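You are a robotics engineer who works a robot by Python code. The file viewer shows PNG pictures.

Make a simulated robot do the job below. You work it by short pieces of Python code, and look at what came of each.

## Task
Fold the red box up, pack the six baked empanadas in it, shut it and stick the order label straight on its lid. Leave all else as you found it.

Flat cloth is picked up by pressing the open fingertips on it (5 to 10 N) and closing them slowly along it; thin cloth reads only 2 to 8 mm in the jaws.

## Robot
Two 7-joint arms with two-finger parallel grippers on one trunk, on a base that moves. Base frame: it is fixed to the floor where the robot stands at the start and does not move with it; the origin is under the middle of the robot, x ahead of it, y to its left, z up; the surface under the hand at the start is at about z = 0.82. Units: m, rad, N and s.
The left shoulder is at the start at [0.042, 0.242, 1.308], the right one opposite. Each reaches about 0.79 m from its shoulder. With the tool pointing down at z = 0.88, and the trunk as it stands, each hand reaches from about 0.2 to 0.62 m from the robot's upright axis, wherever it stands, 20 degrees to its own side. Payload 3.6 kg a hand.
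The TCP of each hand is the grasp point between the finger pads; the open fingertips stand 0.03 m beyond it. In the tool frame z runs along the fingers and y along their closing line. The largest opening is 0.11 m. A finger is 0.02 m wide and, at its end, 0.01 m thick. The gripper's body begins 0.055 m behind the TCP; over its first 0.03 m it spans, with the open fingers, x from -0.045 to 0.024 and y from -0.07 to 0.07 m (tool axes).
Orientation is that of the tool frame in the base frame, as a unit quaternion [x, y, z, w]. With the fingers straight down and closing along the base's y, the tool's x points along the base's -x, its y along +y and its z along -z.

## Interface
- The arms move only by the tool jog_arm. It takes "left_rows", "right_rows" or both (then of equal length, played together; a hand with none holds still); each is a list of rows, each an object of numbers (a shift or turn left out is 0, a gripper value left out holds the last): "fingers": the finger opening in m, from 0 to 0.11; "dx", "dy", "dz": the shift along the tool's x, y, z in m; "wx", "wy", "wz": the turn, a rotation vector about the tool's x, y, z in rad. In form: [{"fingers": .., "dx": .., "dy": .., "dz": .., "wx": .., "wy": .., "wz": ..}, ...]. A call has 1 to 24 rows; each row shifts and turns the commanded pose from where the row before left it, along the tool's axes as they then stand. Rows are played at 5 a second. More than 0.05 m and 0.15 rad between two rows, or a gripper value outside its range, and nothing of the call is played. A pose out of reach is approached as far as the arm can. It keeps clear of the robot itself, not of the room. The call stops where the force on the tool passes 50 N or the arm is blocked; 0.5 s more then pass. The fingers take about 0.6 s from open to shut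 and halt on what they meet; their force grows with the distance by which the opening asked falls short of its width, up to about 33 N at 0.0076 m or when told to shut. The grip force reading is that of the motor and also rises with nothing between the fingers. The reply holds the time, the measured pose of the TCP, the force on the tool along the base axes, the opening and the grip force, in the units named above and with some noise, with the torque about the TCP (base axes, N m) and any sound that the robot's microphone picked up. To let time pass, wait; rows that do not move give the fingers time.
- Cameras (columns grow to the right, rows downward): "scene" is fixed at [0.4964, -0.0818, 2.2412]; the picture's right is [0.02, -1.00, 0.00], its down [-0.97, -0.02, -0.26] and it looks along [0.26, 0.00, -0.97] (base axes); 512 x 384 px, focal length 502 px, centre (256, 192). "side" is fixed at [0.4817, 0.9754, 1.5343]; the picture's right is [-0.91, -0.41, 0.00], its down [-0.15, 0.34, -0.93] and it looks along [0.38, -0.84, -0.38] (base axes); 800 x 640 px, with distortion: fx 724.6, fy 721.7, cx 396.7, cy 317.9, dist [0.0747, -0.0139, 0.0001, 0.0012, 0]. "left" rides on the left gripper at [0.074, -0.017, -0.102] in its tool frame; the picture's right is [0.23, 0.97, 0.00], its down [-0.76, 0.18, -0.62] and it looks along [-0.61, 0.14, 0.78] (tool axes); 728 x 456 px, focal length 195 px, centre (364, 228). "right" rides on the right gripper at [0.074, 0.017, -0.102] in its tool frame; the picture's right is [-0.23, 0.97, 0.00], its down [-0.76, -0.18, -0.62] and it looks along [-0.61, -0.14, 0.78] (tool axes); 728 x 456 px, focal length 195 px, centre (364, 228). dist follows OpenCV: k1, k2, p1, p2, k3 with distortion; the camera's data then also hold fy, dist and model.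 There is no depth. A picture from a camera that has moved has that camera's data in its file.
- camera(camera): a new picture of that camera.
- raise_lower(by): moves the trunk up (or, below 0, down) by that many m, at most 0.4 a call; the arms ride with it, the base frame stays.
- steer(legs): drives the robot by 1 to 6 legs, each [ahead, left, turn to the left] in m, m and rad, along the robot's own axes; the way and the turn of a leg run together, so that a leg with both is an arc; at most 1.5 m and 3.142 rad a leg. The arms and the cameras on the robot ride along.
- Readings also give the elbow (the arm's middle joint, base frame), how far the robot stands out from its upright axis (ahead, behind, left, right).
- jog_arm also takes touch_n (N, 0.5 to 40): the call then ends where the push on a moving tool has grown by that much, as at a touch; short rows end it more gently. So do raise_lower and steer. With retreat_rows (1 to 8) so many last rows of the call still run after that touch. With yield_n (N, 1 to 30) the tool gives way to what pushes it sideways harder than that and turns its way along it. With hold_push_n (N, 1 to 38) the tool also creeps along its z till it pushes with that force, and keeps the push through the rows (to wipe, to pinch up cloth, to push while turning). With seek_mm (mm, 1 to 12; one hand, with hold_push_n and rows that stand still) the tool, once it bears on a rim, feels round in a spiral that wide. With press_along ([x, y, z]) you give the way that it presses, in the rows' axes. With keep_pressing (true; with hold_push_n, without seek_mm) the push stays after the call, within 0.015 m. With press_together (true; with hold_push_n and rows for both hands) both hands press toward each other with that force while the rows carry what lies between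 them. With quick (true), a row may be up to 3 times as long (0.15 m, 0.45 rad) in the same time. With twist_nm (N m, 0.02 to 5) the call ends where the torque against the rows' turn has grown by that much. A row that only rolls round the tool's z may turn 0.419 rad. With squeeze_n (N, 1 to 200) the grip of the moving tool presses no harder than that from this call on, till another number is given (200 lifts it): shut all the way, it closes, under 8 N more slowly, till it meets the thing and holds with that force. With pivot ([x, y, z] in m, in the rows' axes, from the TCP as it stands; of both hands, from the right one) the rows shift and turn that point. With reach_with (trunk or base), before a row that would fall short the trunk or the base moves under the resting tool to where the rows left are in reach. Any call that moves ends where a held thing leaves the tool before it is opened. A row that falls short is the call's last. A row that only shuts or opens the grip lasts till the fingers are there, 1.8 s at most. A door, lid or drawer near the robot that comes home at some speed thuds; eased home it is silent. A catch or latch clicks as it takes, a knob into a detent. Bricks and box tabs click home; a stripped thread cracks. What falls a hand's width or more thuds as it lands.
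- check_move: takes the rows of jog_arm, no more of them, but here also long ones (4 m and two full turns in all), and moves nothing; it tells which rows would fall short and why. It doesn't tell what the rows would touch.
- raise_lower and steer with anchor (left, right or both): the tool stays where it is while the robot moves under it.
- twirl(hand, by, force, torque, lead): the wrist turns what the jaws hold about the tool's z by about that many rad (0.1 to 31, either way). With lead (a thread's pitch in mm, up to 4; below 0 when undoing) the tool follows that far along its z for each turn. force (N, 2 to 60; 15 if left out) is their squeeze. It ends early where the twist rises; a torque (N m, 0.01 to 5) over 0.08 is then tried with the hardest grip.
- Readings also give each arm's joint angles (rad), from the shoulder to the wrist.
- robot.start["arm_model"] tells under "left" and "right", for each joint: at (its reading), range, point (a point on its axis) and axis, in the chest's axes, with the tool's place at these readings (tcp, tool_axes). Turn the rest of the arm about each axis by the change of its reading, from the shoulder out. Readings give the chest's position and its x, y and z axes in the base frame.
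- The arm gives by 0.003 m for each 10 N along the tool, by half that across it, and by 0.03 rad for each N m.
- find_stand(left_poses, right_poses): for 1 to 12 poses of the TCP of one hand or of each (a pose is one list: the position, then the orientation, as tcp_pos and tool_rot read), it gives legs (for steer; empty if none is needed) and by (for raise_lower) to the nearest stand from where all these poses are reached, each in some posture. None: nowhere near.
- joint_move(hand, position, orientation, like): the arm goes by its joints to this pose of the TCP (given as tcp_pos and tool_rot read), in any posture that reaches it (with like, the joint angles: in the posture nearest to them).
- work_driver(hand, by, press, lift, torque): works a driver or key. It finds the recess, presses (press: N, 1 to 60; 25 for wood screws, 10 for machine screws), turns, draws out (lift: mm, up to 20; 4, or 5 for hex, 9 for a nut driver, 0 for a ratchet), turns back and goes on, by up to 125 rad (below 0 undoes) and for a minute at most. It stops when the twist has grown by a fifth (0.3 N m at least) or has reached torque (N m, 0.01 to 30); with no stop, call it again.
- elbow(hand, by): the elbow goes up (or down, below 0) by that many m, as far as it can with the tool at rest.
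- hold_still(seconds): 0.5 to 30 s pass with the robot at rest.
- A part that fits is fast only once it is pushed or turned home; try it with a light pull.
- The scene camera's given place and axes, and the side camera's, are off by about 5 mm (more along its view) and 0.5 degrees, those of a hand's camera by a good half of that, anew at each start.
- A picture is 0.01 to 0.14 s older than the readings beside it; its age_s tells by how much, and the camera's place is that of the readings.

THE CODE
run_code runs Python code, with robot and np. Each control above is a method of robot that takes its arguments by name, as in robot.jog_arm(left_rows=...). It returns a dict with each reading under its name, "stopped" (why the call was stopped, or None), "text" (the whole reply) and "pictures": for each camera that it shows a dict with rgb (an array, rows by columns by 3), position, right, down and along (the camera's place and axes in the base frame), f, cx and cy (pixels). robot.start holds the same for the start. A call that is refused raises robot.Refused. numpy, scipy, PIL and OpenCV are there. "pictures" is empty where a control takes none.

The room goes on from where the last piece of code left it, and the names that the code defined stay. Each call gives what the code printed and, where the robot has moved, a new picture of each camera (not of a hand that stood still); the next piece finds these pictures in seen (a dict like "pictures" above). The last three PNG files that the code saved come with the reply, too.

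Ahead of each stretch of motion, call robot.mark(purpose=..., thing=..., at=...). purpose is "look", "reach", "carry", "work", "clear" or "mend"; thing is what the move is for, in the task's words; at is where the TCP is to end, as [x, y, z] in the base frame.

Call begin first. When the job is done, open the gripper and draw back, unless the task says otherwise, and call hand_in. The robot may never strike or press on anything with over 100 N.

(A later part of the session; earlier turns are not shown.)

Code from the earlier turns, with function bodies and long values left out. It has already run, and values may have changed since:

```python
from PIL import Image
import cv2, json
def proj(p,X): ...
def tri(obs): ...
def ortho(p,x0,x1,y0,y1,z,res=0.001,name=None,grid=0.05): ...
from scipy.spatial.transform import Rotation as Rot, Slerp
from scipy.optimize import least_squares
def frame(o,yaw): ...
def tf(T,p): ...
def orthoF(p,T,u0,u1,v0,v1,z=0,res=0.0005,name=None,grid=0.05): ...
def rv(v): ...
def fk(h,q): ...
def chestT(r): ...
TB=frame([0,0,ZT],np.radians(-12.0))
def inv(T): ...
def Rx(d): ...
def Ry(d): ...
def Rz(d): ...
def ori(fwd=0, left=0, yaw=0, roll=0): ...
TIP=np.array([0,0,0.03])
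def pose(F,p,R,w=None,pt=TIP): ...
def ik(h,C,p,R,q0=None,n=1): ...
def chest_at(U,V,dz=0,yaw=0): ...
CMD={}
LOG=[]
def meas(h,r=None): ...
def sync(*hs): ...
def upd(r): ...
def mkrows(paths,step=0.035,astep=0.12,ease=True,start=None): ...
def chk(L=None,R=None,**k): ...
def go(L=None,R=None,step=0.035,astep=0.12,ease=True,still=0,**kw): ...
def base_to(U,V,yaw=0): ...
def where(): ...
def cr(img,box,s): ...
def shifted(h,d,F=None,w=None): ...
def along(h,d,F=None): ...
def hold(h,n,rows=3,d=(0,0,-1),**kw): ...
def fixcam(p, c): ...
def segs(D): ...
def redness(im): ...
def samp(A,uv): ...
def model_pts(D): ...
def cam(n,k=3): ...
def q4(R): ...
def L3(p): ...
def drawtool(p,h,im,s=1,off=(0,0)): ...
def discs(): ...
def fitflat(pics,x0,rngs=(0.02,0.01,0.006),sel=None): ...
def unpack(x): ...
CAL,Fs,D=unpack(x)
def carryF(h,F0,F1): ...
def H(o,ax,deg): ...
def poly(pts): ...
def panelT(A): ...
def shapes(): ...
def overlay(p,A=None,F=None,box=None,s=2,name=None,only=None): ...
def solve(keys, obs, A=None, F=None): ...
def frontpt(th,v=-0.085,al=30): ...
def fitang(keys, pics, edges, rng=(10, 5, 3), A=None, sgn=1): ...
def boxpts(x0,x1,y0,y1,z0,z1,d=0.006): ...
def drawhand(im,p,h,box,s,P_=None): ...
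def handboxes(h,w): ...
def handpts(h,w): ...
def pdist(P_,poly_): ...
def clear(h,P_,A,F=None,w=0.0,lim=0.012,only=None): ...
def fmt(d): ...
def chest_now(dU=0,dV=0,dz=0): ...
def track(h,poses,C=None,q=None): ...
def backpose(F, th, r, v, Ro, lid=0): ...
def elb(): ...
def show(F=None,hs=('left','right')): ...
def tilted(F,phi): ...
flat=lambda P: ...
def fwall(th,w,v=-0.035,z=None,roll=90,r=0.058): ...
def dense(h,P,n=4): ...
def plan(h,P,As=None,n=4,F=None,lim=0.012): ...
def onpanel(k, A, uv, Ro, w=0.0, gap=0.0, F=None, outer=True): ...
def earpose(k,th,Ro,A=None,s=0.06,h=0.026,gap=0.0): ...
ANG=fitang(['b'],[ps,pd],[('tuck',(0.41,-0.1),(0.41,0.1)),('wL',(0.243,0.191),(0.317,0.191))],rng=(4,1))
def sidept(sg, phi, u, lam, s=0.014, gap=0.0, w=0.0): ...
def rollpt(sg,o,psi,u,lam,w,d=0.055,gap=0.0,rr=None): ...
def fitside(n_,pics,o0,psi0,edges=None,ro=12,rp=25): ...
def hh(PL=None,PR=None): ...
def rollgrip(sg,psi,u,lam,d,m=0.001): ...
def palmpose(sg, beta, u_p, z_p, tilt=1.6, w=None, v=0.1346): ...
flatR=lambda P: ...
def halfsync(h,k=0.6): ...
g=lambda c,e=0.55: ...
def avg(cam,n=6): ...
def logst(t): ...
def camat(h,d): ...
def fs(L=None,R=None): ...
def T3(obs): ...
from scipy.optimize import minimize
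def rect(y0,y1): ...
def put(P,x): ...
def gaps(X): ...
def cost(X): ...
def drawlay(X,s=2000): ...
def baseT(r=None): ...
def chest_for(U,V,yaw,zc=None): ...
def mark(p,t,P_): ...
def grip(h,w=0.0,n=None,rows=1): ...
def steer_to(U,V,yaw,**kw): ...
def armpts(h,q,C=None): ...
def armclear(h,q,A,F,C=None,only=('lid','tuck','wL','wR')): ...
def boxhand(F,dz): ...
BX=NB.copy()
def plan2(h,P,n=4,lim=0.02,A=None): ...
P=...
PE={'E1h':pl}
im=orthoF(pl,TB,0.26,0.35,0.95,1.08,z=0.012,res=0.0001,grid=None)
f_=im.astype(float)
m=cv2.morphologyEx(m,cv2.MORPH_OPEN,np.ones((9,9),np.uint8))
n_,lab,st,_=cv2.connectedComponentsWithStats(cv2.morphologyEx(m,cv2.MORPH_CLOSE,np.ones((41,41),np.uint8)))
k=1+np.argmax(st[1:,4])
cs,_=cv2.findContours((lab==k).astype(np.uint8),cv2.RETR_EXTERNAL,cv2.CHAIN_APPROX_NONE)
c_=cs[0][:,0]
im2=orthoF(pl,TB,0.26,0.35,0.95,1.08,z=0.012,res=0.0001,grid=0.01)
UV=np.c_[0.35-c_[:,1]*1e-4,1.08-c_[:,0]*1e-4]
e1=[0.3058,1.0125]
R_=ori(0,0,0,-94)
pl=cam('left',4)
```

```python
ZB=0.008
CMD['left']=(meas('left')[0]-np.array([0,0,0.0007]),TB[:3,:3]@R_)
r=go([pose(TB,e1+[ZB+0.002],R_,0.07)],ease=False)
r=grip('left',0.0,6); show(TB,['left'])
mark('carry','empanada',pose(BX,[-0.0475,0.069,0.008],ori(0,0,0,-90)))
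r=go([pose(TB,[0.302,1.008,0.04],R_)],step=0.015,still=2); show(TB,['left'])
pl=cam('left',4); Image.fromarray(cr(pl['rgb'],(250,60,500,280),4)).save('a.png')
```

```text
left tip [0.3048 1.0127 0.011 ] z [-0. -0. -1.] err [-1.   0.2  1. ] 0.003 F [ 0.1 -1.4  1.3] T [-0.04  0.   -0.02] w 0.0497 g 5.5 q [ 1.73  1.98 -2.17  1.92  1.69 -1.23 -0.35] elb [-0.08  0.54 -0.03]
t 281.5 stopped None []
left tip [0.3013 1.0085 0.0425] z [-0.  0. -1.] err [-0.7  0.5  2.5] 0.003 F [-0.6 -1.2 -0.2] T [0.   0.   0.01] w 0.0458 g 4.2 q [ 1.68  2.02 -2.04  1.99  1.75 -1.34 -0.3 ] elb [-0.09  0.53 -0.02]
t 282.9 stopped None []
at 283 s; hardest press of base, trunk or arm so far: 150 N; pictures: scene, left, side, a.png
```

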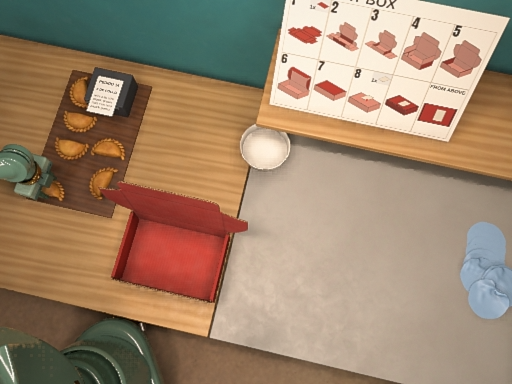

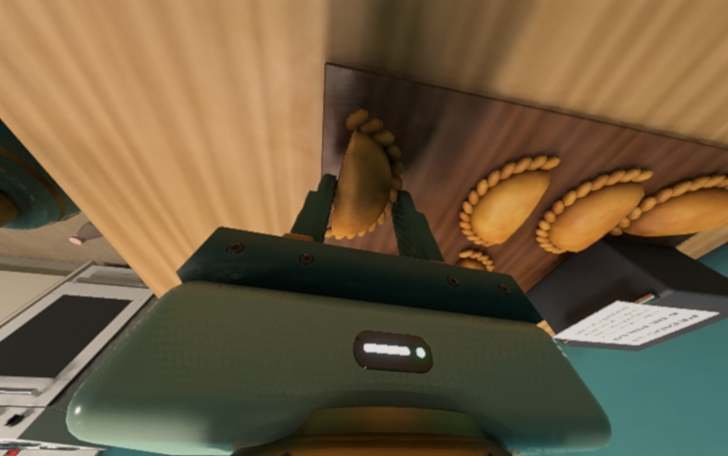

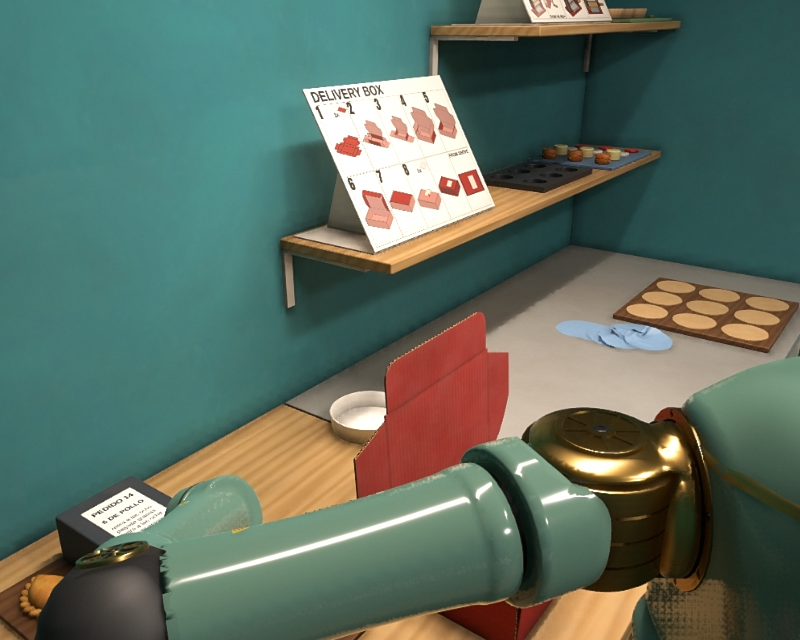

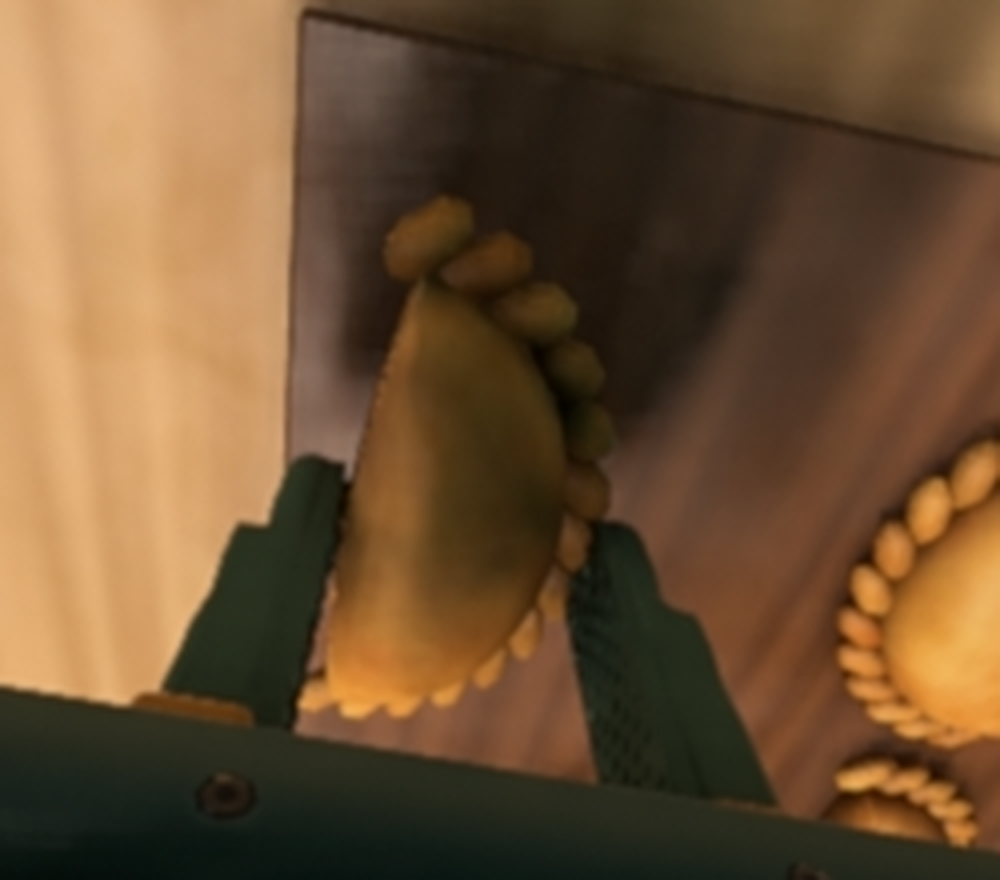

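```python
BE=np.array([(1.0617,0.2850),(1.0600,0.2965),(1.0553,0.3070),(1.0478,0.3165),(1.0385,0.3235),(1.0278,0.3275),(1.0165,0.3295),(1.0055,0.3285),(0.9950,0.3250),(0.9850,0.3185),(0.9770,0.3100),(0.9712,0.2995),(0.9683,0.2885),(0.9680,0.2765)])
W=tf(TB,np.c_[BE[:,1],BE[:,0],np.full(14,0.012)])
# empanada frame: x toward the crimp, y along the straight side, z up, origin at grasp centre on the board
EF=TB@frame([0.3058,1.0125,0.008],np.radians(-4)); BM=tf(inv(EF),W); print(np.round(BM,4))
px=np.array([(430,238),(487,263),(538,313),(572,368),(590,432),(587,490),(573,543),(550,592),(525,635),(488,667),(447,692),(400,706),(360,708),(315,693)])/4+[250,60]
def fitE(p,px,T0,idx=None):
    idx=list(range(14)) if idx is None else idx
    def T_(x): T=np.eye(4); T[:3,:3]=rv(x[3:]); T[:3,3]=x[:3]; return T0@T
    s=least_squares(lambda x:(proj(p,tf(T_(x),BM[idx]))-px).ravel(),np.zeros(6)); return T_(s.x),s
p_,Rm=meas('left'); T0=EF.copy(); T0[:3,3]=p_+Rm@TIP
T,s=fitE(pl,px,T0); print(np.round(s.x[:3]*1000,1),np.round(np.degrees(s.x[3:]),1),np.abs(s.fun).max())
print(np.round(tf(inv(T0),tf(T,BM))*1000,1)); r=robot.camera(camera='side'); show(TB,['left'])
```

```text
[[-0.0242  0.0476  0.004 ]
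 [-0.0126  0.0467  0.004 ]
 [-0.0018  0.0428  0.004 ]
 [ 0.0082  0.036   0.004 ]
 [ 0.0158  0.0272  0.004 ]
 [ 0.0206  0.0168  0.004 ]
 [ 0.0234  0.0056  0.004 ]
 [ 0.0231 -0.0054  0.004 ]
 [ 0.0204 -0.0161  0.004 ]
 [ 0.0146 -0.0265  0.004 ]
 [ 0.0067 -0.0351  0.004 ]
 [-0.0034 -0.0416  0.004 ]
 [-0.0142 -0.0453  0.004 ]
 [-0.0261 -0.0464  0.004 ]]
[  4.9  -6.4 -14.2] [-12.6   1.3  -5.2] 5.188890446173559
[[-14.8  43.  -20.4]
 [ -3.4  41.1 -20.3]
 [  7.1  36.2 -19.6]
 [ 16.4  28.7 -18.3]
 [ 23.2  19.4 -16.4]
 [ 27.    8.9 -14.2]
 [ 28.8  -2.2 -11.8]
 [ 27.6 -12.9  -9.4]
 [ 23.9 -23.1  -7.1]
 [ 17.3 -32.7  -4.7]
 [  8.6 -40.3  -2.7]
 [ -2.  -45.7  -1.2]
 [-13.  -48.2  -0.2]
 [-25.  -48.2   0.2]]
left tip [0.3013 1.0085 0.0425] z [-0.  0. -1.] err [-0.7  0.5  2.5] 0.003 F [-0.6 -1.2 -0.2] T [0.   0.   0.01] w 0.0458 g 4.2 q [ 1.68  2.02 -2.04  1.99  1.75 -1.34 -0.3 ] elb [-0.09  0.53 -0.02]
t 282.9 stopped None []
at 283 s; hardest press of base, trunk or arm so far: 150 N; pictures: none, as the robot has not moved
```

```python
pl=cam('left',10)
for ry in (-35,35):
  for rx in (-15,0,15):
    Tt=T0.copy(); Tt[:3,:3]=T0[:3,:3]@Ry(ry)@Rx(rx); T,s=fitE(pl,px,Tt); D_=inv(T0)@T
    print(ry,rx,np.round(D_[:3,3]*1000,1),np.round(Rot.from_matrix(D_[:3,:3]).as_rotvec(degrees=True),1),round(np.abs(s.fun).max(),2))
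im=cr(pl['rgb'],(300,95,440,255),7).astype(float); Image.fromarray((255*(im/255)**0.6).astype(np.uint8)).save('a.png')
sc=cam('scene',8); Image.fromarray(cr(sc['rgb'],(0,130,130,230),8)).save('b.png')
```

```text
-35 -15 [  6.   -5.4 -12.8] [-16.1 -25.3  -1.2] 3.26
-35 0 [  6.   -5.4 -12.8] [-16.1 -25.3  -1.2] 3.26
-35 15 [  6.   -5.4 -12.8] [-16.1 -25.3  -1.2] 3.26
35 -15 [  4.9  -6.4 -14.2] [-12.6   1.3  -5.2] 5.19
35 0 [  4.9  -6.4 -14.2] [-12.6   1.3  -5.2] 5.19
35 15 [  4.9  -6.4 -14.2] [-12.6   1.3  -5.2] 5.19
at 283 s; hardest press of base, trunk or arm so far: 150 N; pictures: a.png, b.png
```

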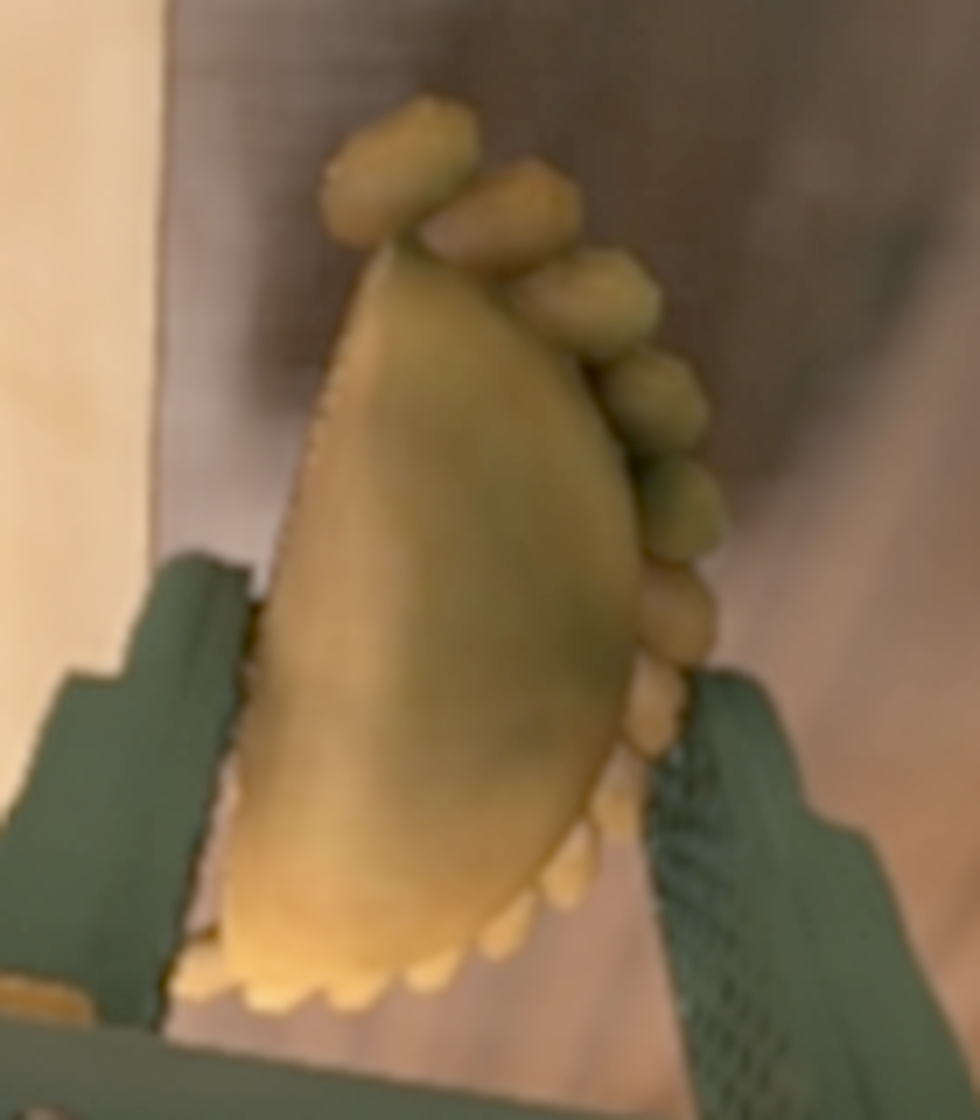

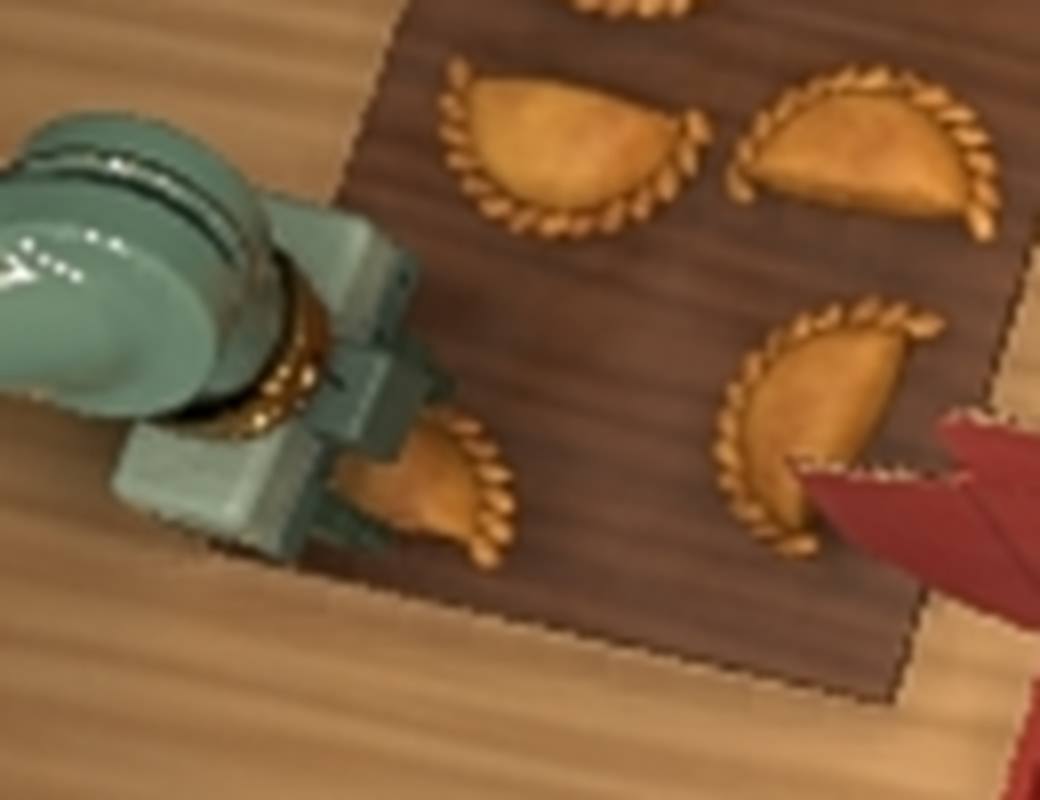

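```python
r=upd(robot.hold_still(seconds=0.8)); show(TB,['left'])
pl3=cam('left',10); im=cr(pl3['rgb'],(300,95,440,255),7).astype(float); Image.fromarray((255*(im/255)**0.6).astype(np.uint8)).save('a.png')
print([l for l in LOG[-6].split('\n') if l.startswith(('t:','left_'))])
```

```text
left tip [0.3013 1.0084 0.0424] z [-0.  0. -1.] err [-0.7  0.4  2.4] 0.003 F [ 0.8  0.3 -0.9] T [-0.01  0.05 -0.01] w 0.0458 g 4.4 q [ 1.69  2.02 -2.04  1.99  1.75 -1.34 -0.3 ] elb [-0.09  0.54 -0.02]
t 283.7 stopped None []
['t: 277.3', 'left_tcp_pos: [0.8879, 0.5159, 0.8649]', 'left_tool_rot: [0.798, 0.603, 0.001, 0.001]', 'left_ft_force: [0.4, -0.6, 1.0]', 'left_ft_torque: [-0.03, 0.0, -0.01]', 'left_width: 0.0775', 'left_gripper_force: 0.0', 'left_joint angles: [1.705, 1.983, -2.142, 1.922, 1.696, -1.237, -0.347]', 'left_elbow: [0.7624, 0.7325, 1.2027]']
at 284 s; hardest press of base, trunk or arm so far: 150 N; pictures: scene, side, a.png
```

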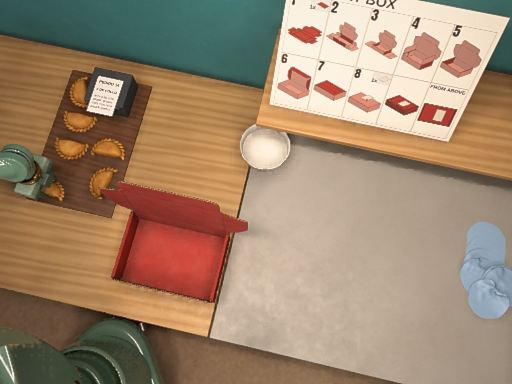

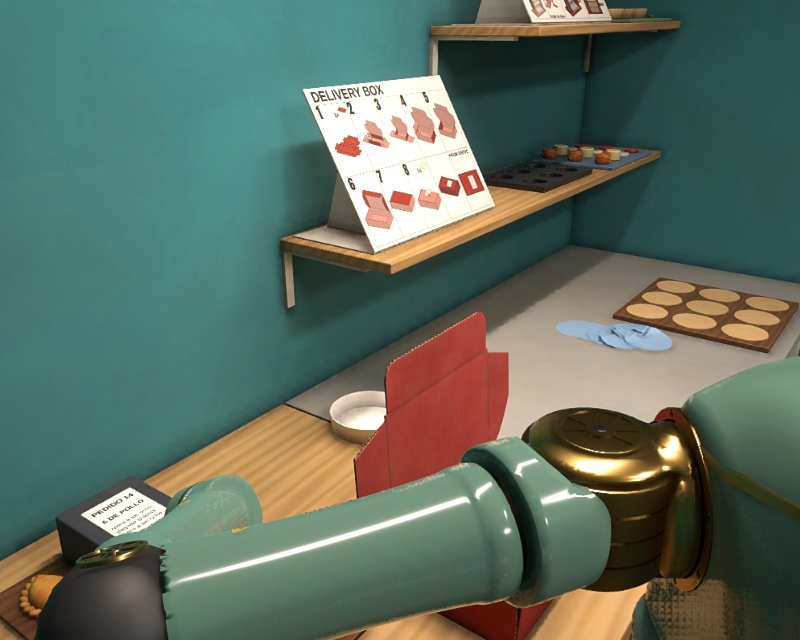

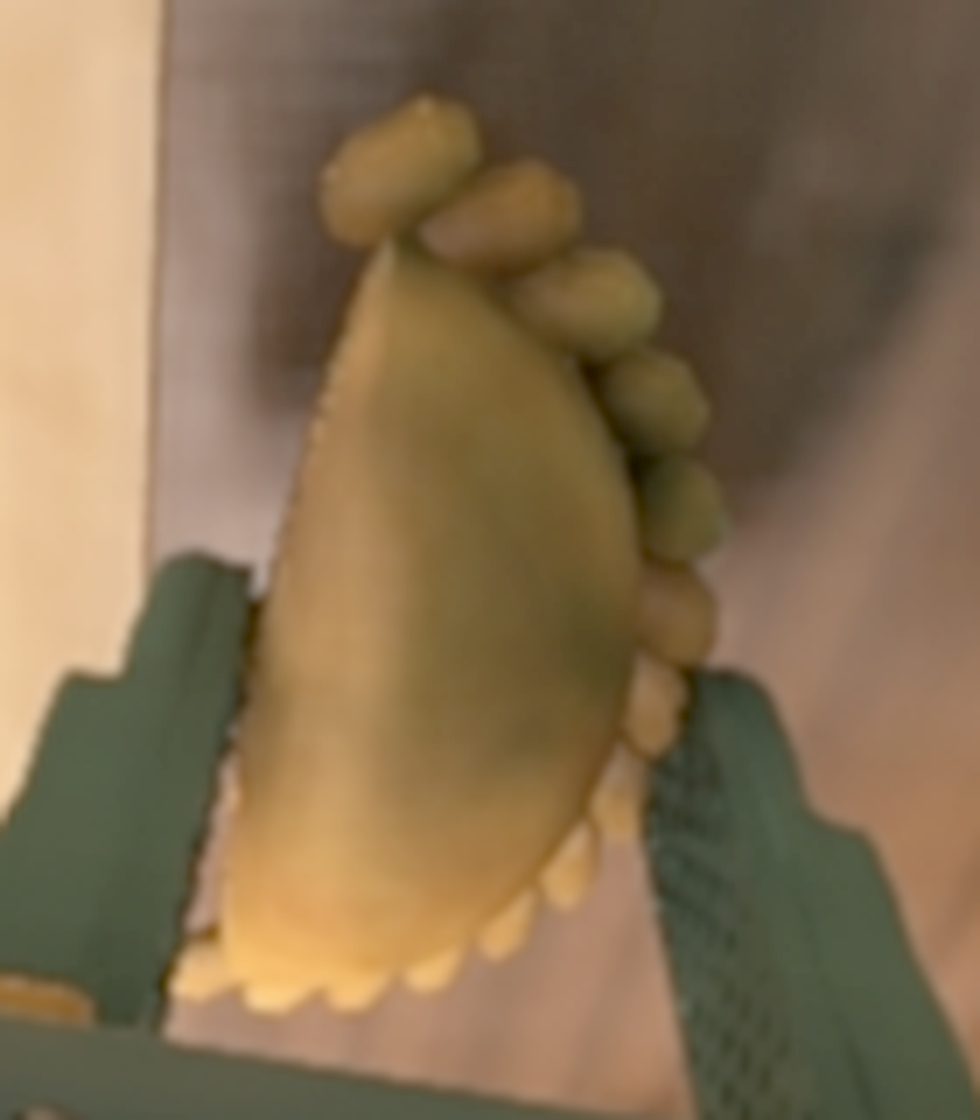

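```python
R1_=ori(-6,0,0,-90)
P=[pose(TB,[0.27,0.975,0.085],ori(0,0,0,-93)),pose(TB,[0.18,0.85,0.108],ori(-3,0,0,-91)),pose(BX,[-0.036,0.085,0.103],R1_),pose(BX,[-0.039,0.068,0.07],R1_),pose(BX,[-0.0455,0.068,0.016],R1_)]
plan2('left',P,lim=0.012)
r=go(P,step=[0.03,0.04,0.035,0.022,0.018]); show(BX,['left'])
pl=cam('left',4); overlay(pl,box=(150,0,600,300),s=3,name='a.png',only=['base','f','iL'])
```

```text
0 tip [0.27  0.975 0.085] e 0.0000 [ 1.64  2.04 -1.89  2.19  1.81 -1.5  -0.07] elb [-0.1   0.53 -0.02] arm 130 {}
1 tip [0.18  0.85  0.108] e 0.0000 [ 1.6   1.68 -1.81  2.44  1.86 -1.61  0.61] elb [ 0.01  0.55 -0.01] arm 79 {}
2 tip [0.149 0.7   0.103] e 0.0000 [ 1.62  1.11 -1.78  2.16  1.96 -1.58  0.9 ] elb [0.18 0.51 0.  ] arm 74 {}
3 tip [0.146 0.683 0.07 ] e 0.0000 [ 1.54  1.03 -1.79  2.08  1.87 -1.51  0.88] elb [ 0.2   0.49 -0.01] arm 66 {}
4 tip [0.14  0.683 0.016] e 0.0000 [ 1.42  0.98 -1.81  2.01  1.71 -1.39  0.85] elb [ 0.21  0.49 -0.04] arm 60 {'fin:base': 10}
left tip [-0.0449  0.0683  0.0164] z [-0.1   0.   -0.99] err [0.5 0.3 0.4] 0.003 F [-0.1  0.1 -0.7] T [-0.01  0.03 -0.02] w 0.0458 g 3.9 q [ 1.42  0.98 -1.8   2.02  1.72 -1.4   0.86] elb [ 0.21  0.48 -0.04]
t 287.6 stopped None []
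at 288 s; hardest press of base, trunk or arm so far: 150 N; pictures: scene, left, side, a.png
```

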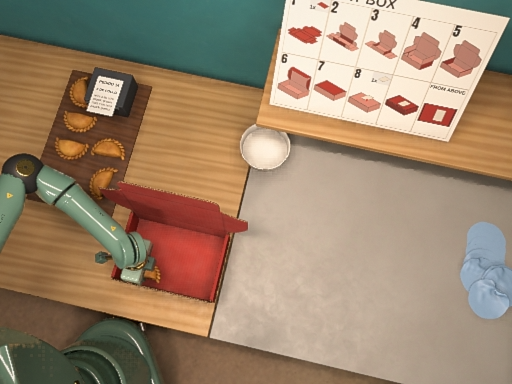

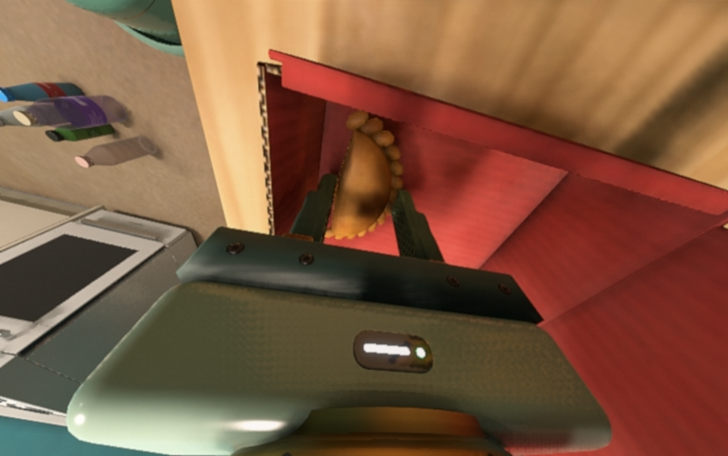

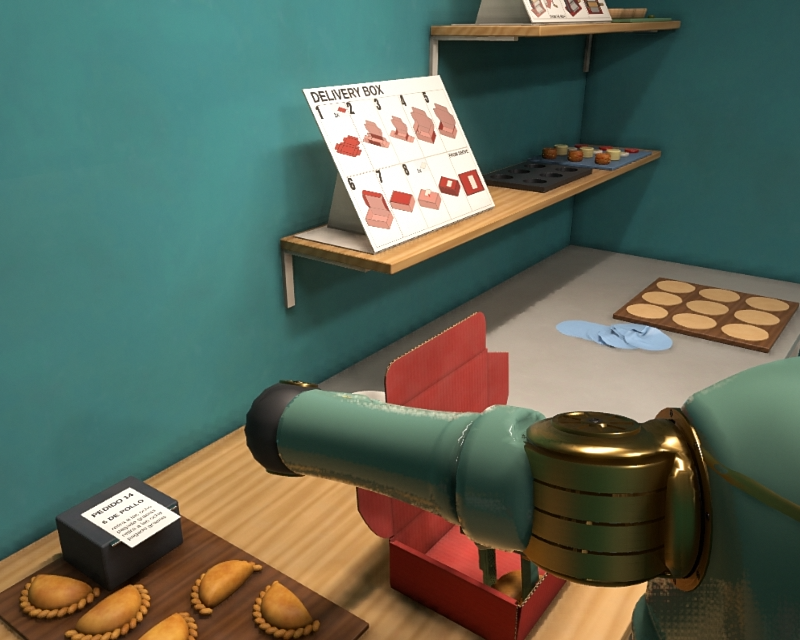

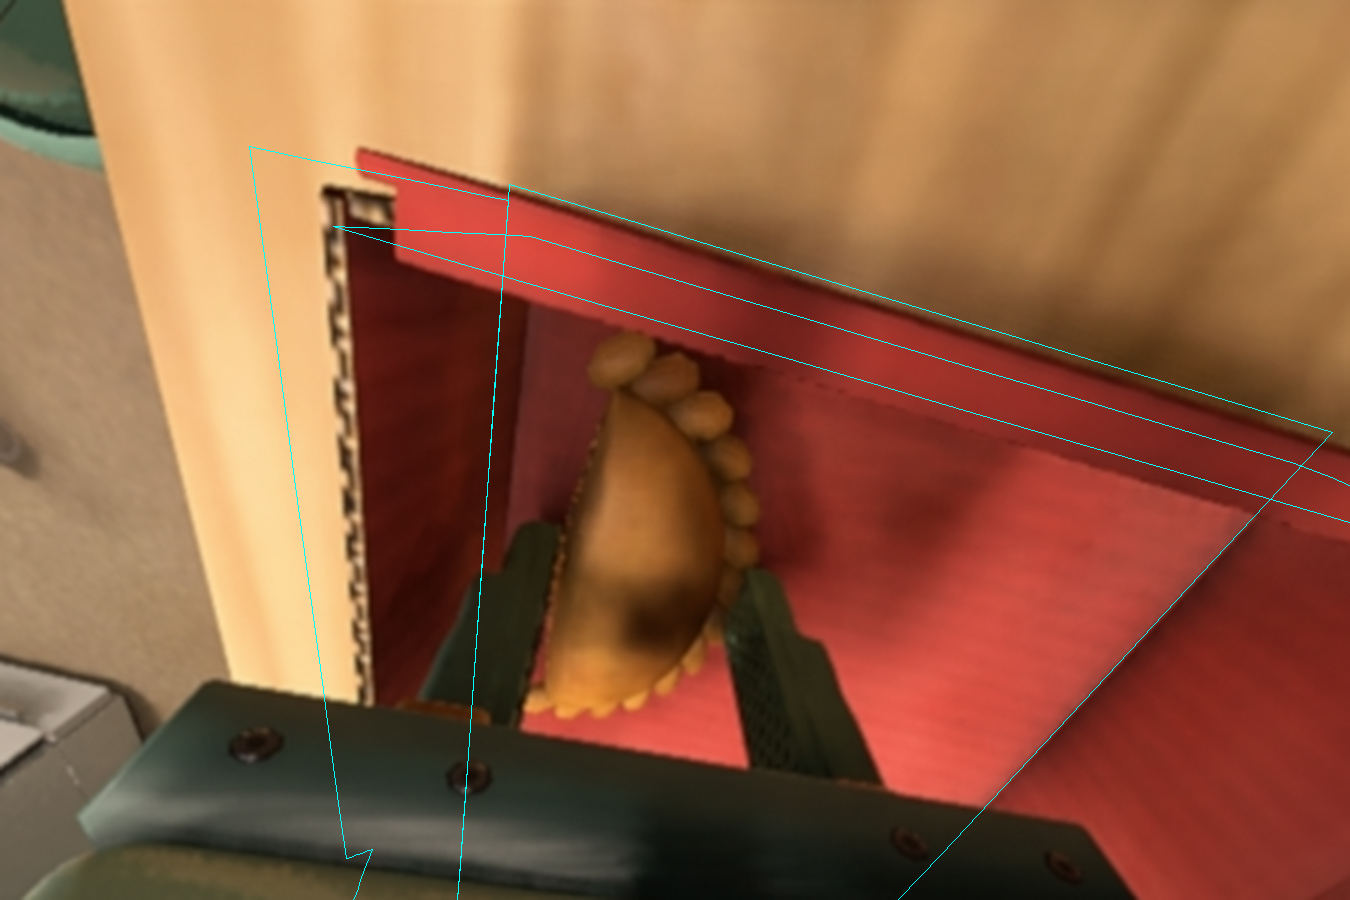

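```python
r=go([pose(BX,[-0.045,0.067,0.0095],R1_)],step=0.004,ease=False); show(BX,['left'])
mark('clear','empanada',pose(BX,[-0.036,0.067,0.07],R1_))
r=grip('left',0.060); show(BX,['left'])
r=go([pose(BX,[-0.042,0.067,0.035],R1_),pose(BX,[-0.034,0.07,0.09],ori(-3,0,0,-90))],step=[0.02,0.03]); show(BX,['left'])
pl=cam('left',6); orthoF(pl,BX,-0.11,0.11,-0.14,0.15,z=0.007,res=0.00025,name='a.png',grid=0.02)
```

```text
left tip [-0.0451  0.0675  0.0099] z [-0.1   0.   -0.99] err [-0.2  0.4  0.4] 0.003 F [ 0.  -0.2 -0.4] T [ 0.   -0.01  0.  ] w 0.0458 g 3.7 q [ 1.4   0.98 -1.8   2.    1.7  -1.39  0.85] elb [ 0.21  0.48 -0.04]
t 288.4 stopped None []
left tip [-0.0449  0.067   0.0095] z [-0.1   0.   -0.99] err [-0. -0. -0.] 0.003 F [-0.8 -0.2 -0.2] T [-0.    0.01  0.  ] w 0.0608 g 0.0 q [ 1.4   0.97 -1.8   2.    1.7  -1.39  0.85] elb [ 0.21  0.48 -0.04]
t 288.9 stopped None []
left tip [-0.0355  0.0691  0.0935] z [-0.06 -0.   -1.  ] err [-1.3 -0.9  3.4] 0.006 F [ 0.4 -0.   0.3] T [0.03 0.03 0.03] w 0.0608 g 0.0 q [ 1.59  1.05 -1.77  2.14  1.9  -1.59  0.96] elb [0.2 0.5 0. ]
t 290.4 stopped None []
at 290 s; hardest press of base, trunk or arm so far: 150 N; pictures: scene, left, side, a.png
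```

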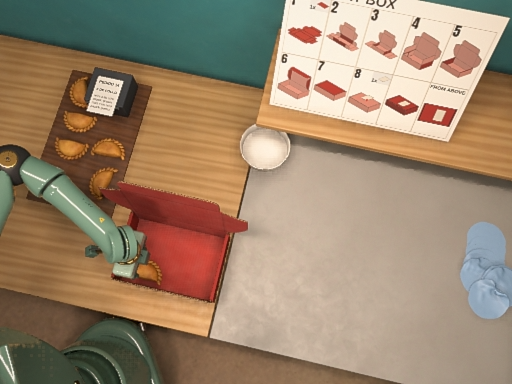

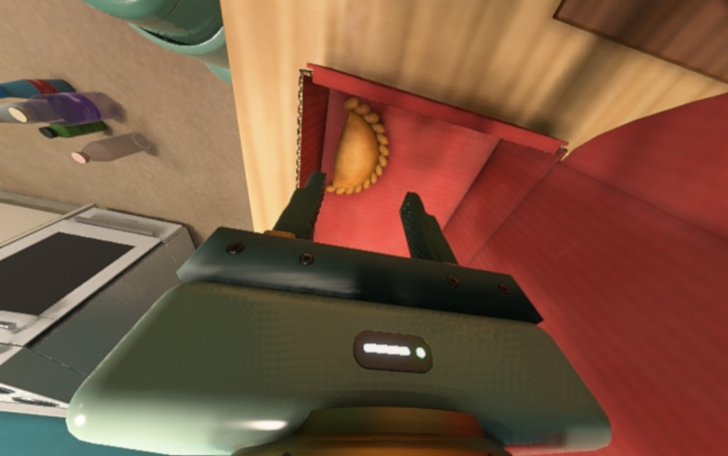

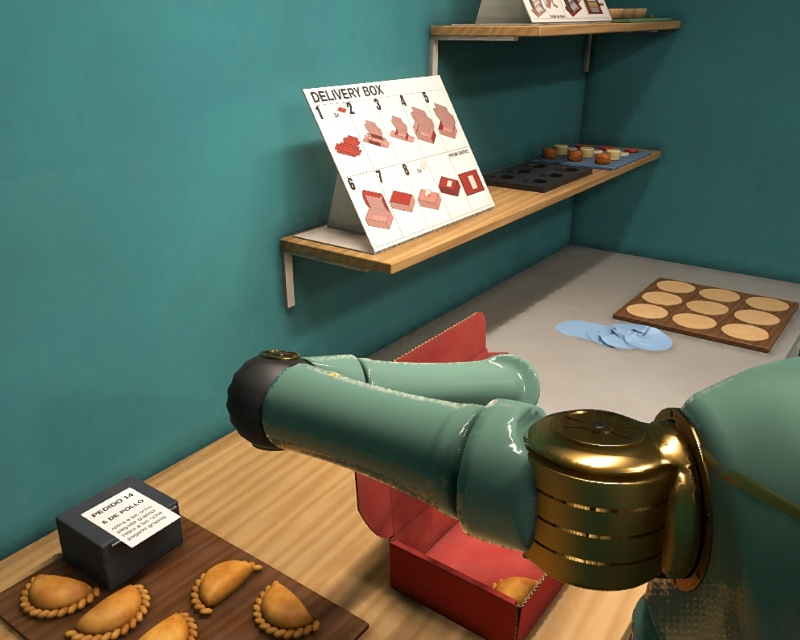

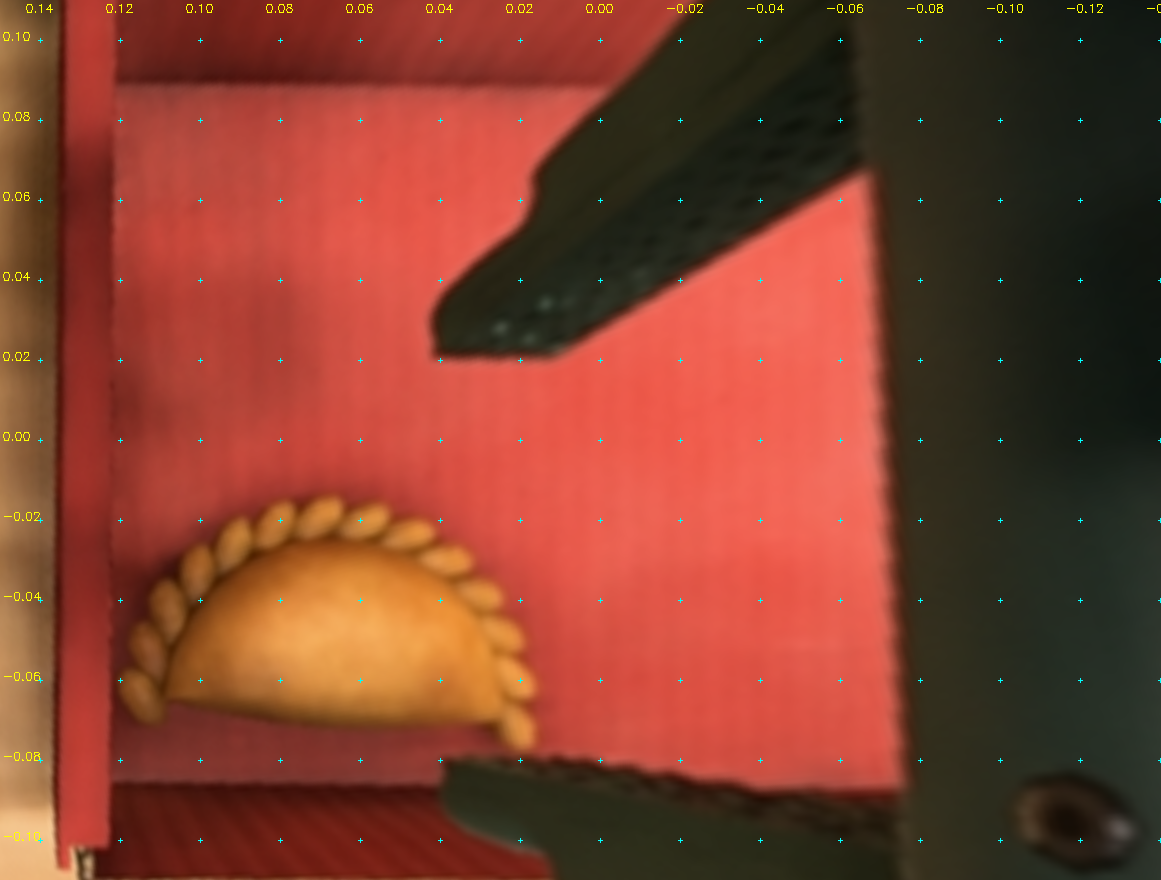

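```python
ET=orthoF(PE['E1h'],EF,-0.04,0.04,-0.06,0.06,z=0.004,res=0.0005,grid=None)
def feat(im): f_=im.astype(np.float32); return np.clip((f_[...,0]+f_[...,1]-2*f_[...,2]-70)/90,0,1)
TM=cv2.GaussianBlur(feat(ET),(0,0),2.5)
def fitEp(p,x0,F=TB,z=0.013,blur=0.0):
    def c(x):
        im=feat(orthoF(p,F@frame([x[0]*0.01,x[1]*0.01,0],x[2]*0.1),-0.04,0.04,-0.06,0.06,z=z,res=0.0005,grid=None))
        if blur: im=cv2.GaussianBlur(im,(0,0),blur)
        return -np.corrcoef(im.ravel(),TM.ravel())[0,1]
    x=np.array([x0[0]*100,x0[1]*100,np.radians(x0[2])*10]); s=minimize(c,x,method='Nelder-Mead',options={'initial_simplex':np.vstack([x,x+np.eye(3)*0.4]),'xatol':0.01,'fatol':1e-5})
    return np.array([s.x[0]*0.01,s.x[1]*0.01,np.degrees(s.x[2]*0.1)]),-s.fun
s0=fixcam(dict(robot.start['pictures']['scene']),CAL['scene']); sc=cam('scene',8)
guess={'E1':(0.305,1.013,-4),'E2':(0.355,0.878,76),'E3':(0.465,0.885,3),'E4':(0.432,1.0,180),'E5':(0.52,1.002,180),'E6':(0.62,1.03,106)}
EPOSE={}; tiles=[]
for k,x0 in guess.items():
    a,ca=fitEp(s0,x0); b,cb=fitEp(sc,x0); print(k,np.round(a,4),round(ca,2),np.round(b,4),round(cb,2)); EPOSE[k]=a
    tiles.append(cv2.resize(orthoF(s0,TB@frame([a[0],a[1],0],np.radians(a[2])),-0.04,0.04,-0.06,0.06,z=0.013,res=0.0005,grid=0.02),None,fx=2,fy=2))
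Image.fromarray(np.vstack([np.hstack(tiles[:3]),np.hstack(tiles[3:])])).save('a.png')
```

```text
numpy/lib/_function_base_impl.py:3065: RuntimeWarning: invalid value encountered in divide
  c /= stddev[:, None]
numpy/lib/_function_base_impl.py:3066: RuntimeWarning: invalid value encountered in divide
  c /= stddev[None, :]
E1 [ 0.3077  1.0163 -2.996 ] 0.91 [ 0.3073  1.0155 -5.7189] -0.01
E2 [ 0.3592  0.8861 79.5549] 0.9 [ 0.3627  0.886  76.6794] 0.91
E3 [0.4679 0.8903 4.6432] 0.89 [0.469  0.8901 4.0575] 0.91
E4 [  0.4328   1.0006 181.4879] 0.88 [  0.433    1.0004 181.4907] 0.89
E5 [  0.5215   1.0034 181.4841] 0.87 [  0.5217   1.0028 181.7407] 0.88
E6 [  0.6172   1.0406 107.2285] 0.83 [  0.6166   1.0406 107.5221] 0.83
at 290 s; hardest press of base, trunk or arm so far: 150 N; pictures: a.png
```

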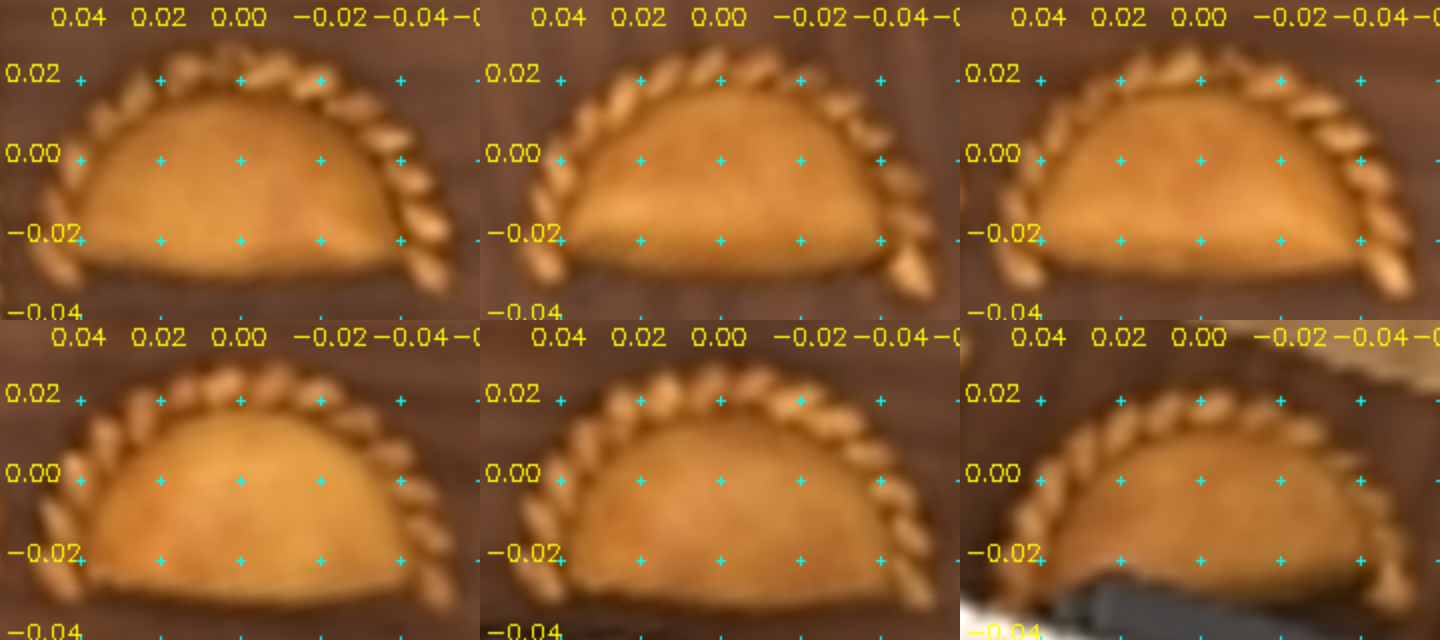

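```python
ANG['f']=89.0
EPOSE={'E2':(0.3573,0.8823,78.5),'E3':(0.466,0.8865,3.5),'E4':(0.431,0.997,180.5),'E5':(0.5197,0.9995,180.6),'E6':(0.617,1.032,106)}
def gripcheck(name='a.png'):
    global pl
    pl=cam('left',4); p_,Rm=meas('left'); t=p_+Rm@TIP; y=Rm[:,1]; F=frame([t[0],t[1],0.82],np.arctan2(y[1],y[0]))
    return orthoF(pl,F,-0.07,0.07,-0.08,0.08,z=0.013,res=0.0002,name=name,grid=0.02)
e=EPOSE['E3']; R_=ori(0,0,0,-86.5)
P=[pose(TB,[0.175,0.82,0.105],ori(0,0,0,-90),0.076),pose(TB,[0.29,0.915,0.09],ori(0,0,0,-89)),pose(TB,[0.44,0.893,0.068],R_),pose(TB,[e[0],e[1],0.045],R_),pose(TB,[e[0],e[1],ZB+0.003],R_)]
plan2('left',P)
mark('reach','empanada',P[-1])
r=go(P,step=[0.04,0.045,0.04,0.022,0.016],squeeze_n=8); show(TB,['left']); gripcheck()
```

```text
0 tip [0.175 0.82  0.105] e 0.0000 [ 1.59  1.55 -1.8   2.44  1.8  -1.63  0.79] elb [ 0.05  0.55 -0.01] arm 83 {'fin:oL': 20, 'fin:rL': 17, 'fin:iL': 20}
1 tip [0.29  0.915 0.09 ] e 0.0000 [ 1.61  1.84 -1.82  2.12  1.85 -1.52  0.14] elb [-0.03  0.55 -0.01] arm 52 {}
2 tip [0.44  0.893 0.068] e 0.0001 [ 1.62  1.48 -1.87  1.39  2.04 -1.43 -0.25] elb [ 0.08  0.55 -0.01] arm 67 {}
3 tip [0.466 0.886 0.045] e 0.0000 [ 1.55  1.37 -1.89  1.19  2.1  -1.35 -0.38] elb [ 0.11  0.54 -0.01] arm 128 {}
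4 tip [0.466 0.886 0.011] e 0.0000 [ 1.47  1.31 -1.91  1.12  2.12 -1.24 -0.45] elb [ 0.12  0.54 -0.02] arm 125 {'fin:table': 11}
left tip [0.4658 0.8873 0.0098] z [ 0.  0. -1.] err [-0.2  0.8 -1.2] 0.0 F [ 0.7 -0.7 -0.1] T [ 0.02  0.01 -0.02] w 0.0756 g 0.1 q [ 1.44  1.31 -1.87  1.12  2.11 -1.24 -0.45] elb [ 0.13  0.53 -0.02]
t 293.9 stopped None []
at 294 s; hardest press of base, trunk or arm so far: 150 N; pictures: scene, left, side, a.png
```

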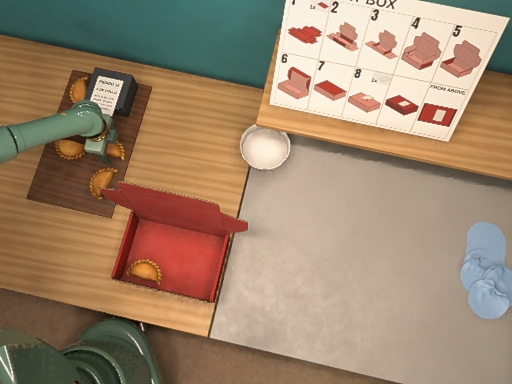

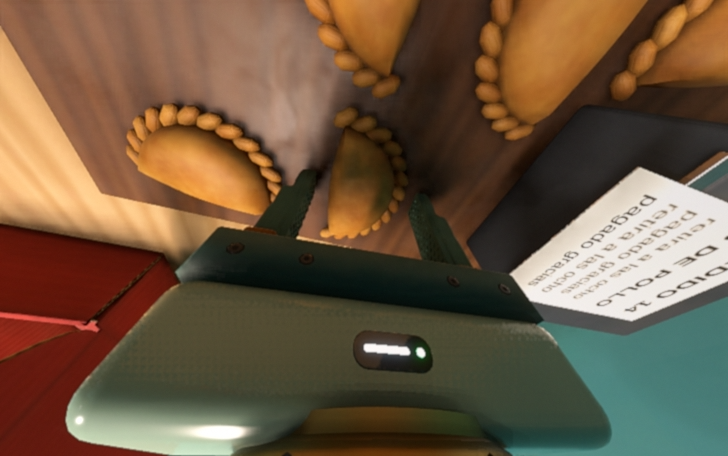

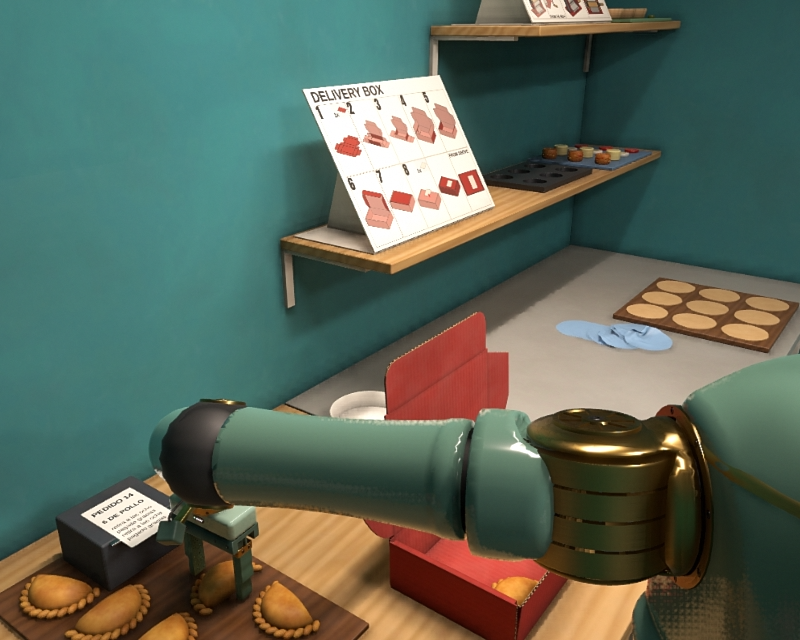

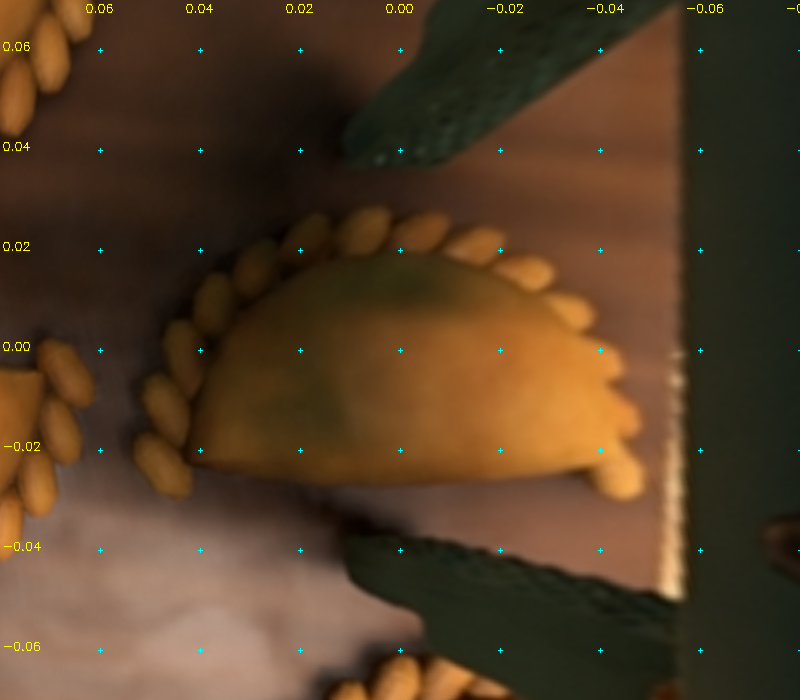

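```python
PE['E3g']=pl; PE['E3g_side']=cam('side',6)
r=grip('left',0.0495); show(TB,['left'])
R1_=ori(-8,0,0,-90); mark('carry','empanada',pose(BX,[-0.047,-0.067,0.011],R1_))
P=[pose(TB,[e[0]-0.004,e[1],0.045],R_),pose(TB,[0.42,0.90,0.078],R_),pose(TB,[0.29,0.915,0.10],ori(-2,0,0,-89)),pose(TB,[0.18,0.83,0.108],ori(-4,0,0,-90)),pose(BX,[-0.032,-0.04,0.10],R1_),pose(BX,[-0.039,-0.067,0.065],R1_),pose(BX,[-0.047,-0.067,0.011],R1_)]
plan2('left',P,lim=0.012)
r=go(P[:1],step=0.018); show(TB,['left']); pl=cam('left',3); Image.fromarray(cr(pl['rgb'],(250,60,500,280),4)).save('a.png')
```

```text
left tip [0.4655 0.8876 0.0103] z [-0.  0. -1.] err [-0.5  1.  -0.7] 0.005 F [0.5 0.  1.5] T [-0.02 -0.04  0.  ] w 0.0507 g 2.8 q [ 1.43  1.31 -1.87  1.12  2.11 -1.24 -0.45] elb [ 0.13  0.53 -0.02]
t 295.9 stopped None []
0 tip [0.462 0.886 0.045] e 0.0000 [ 1.52  1.37 -1.85  1.21  2.08 -1.35 -0.36] elb [ 0.11  0.54 -0.01] arm 127 {}
1 tip [0.42  0.9   0.078] e 0.0000 [ 1.6   1.55 -1.83  1.51  2.01 -1.46 -0.18] elb [ 0.05  0.55 -0.01] arm 111 {}
2 tip [0.29  0.915 0.1  ] e 0.0000 [ 1.6   1.83 -1.79  2.09  1.93 -1.56  0.13] elb [-0.03  0.55 -0.01] arm 70 {}
3 tip [0.18  0.83  0.108] e 0.0000 [ 1.57  1.6  -1.78  2.39  1.88 -1.6   0.66] elb [ 0.04  0.55 -0.01] arm 51 {}
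4 tip [0.153 0.575 0.1  ] e 0.0000 [ 1.59  0.73 -1.71  1.69  2.08 -1.59  0.8 ] elb [0.27 0.43 0.  ] arm 46 {}
5 tip [0.146 0.548 0.065] e 0.0000 [ 1.51  0.63 -1.71  1.56  2.02 -1.54  0.75] elb [ 0.29  0.4  -0.02] arm 44 {}
6 tip [0.138 0.548 0.011] e 0.0000 [ 1.41  0.58 -1.72  1.48  1.91 -1.44  0.7 ] elb [ 0.29  0.39 -0.05] arm 44 {'fin:f': 7, 'fin:table': 6, 'fin:base': 3}
left tip [0.4605 0.887  0.0438] z [ 0.  0. -1.] err [-1.5  0.4 -1.2] 0.003 F [ 0.2 -0.3 -0.2] T [-0.    0.01 -0.05] w 0.0497 g 1.7 q [ 1.55  1.4  -1.85  1.25  2.08 -1.38 -0.34] elb [ 0.1   0.54 -0.01]
t 296.8 stopped None []
at 297 s; hardest press of base, trunk or arm so far: 150 N; pictures: scene, left, side, a.png
```

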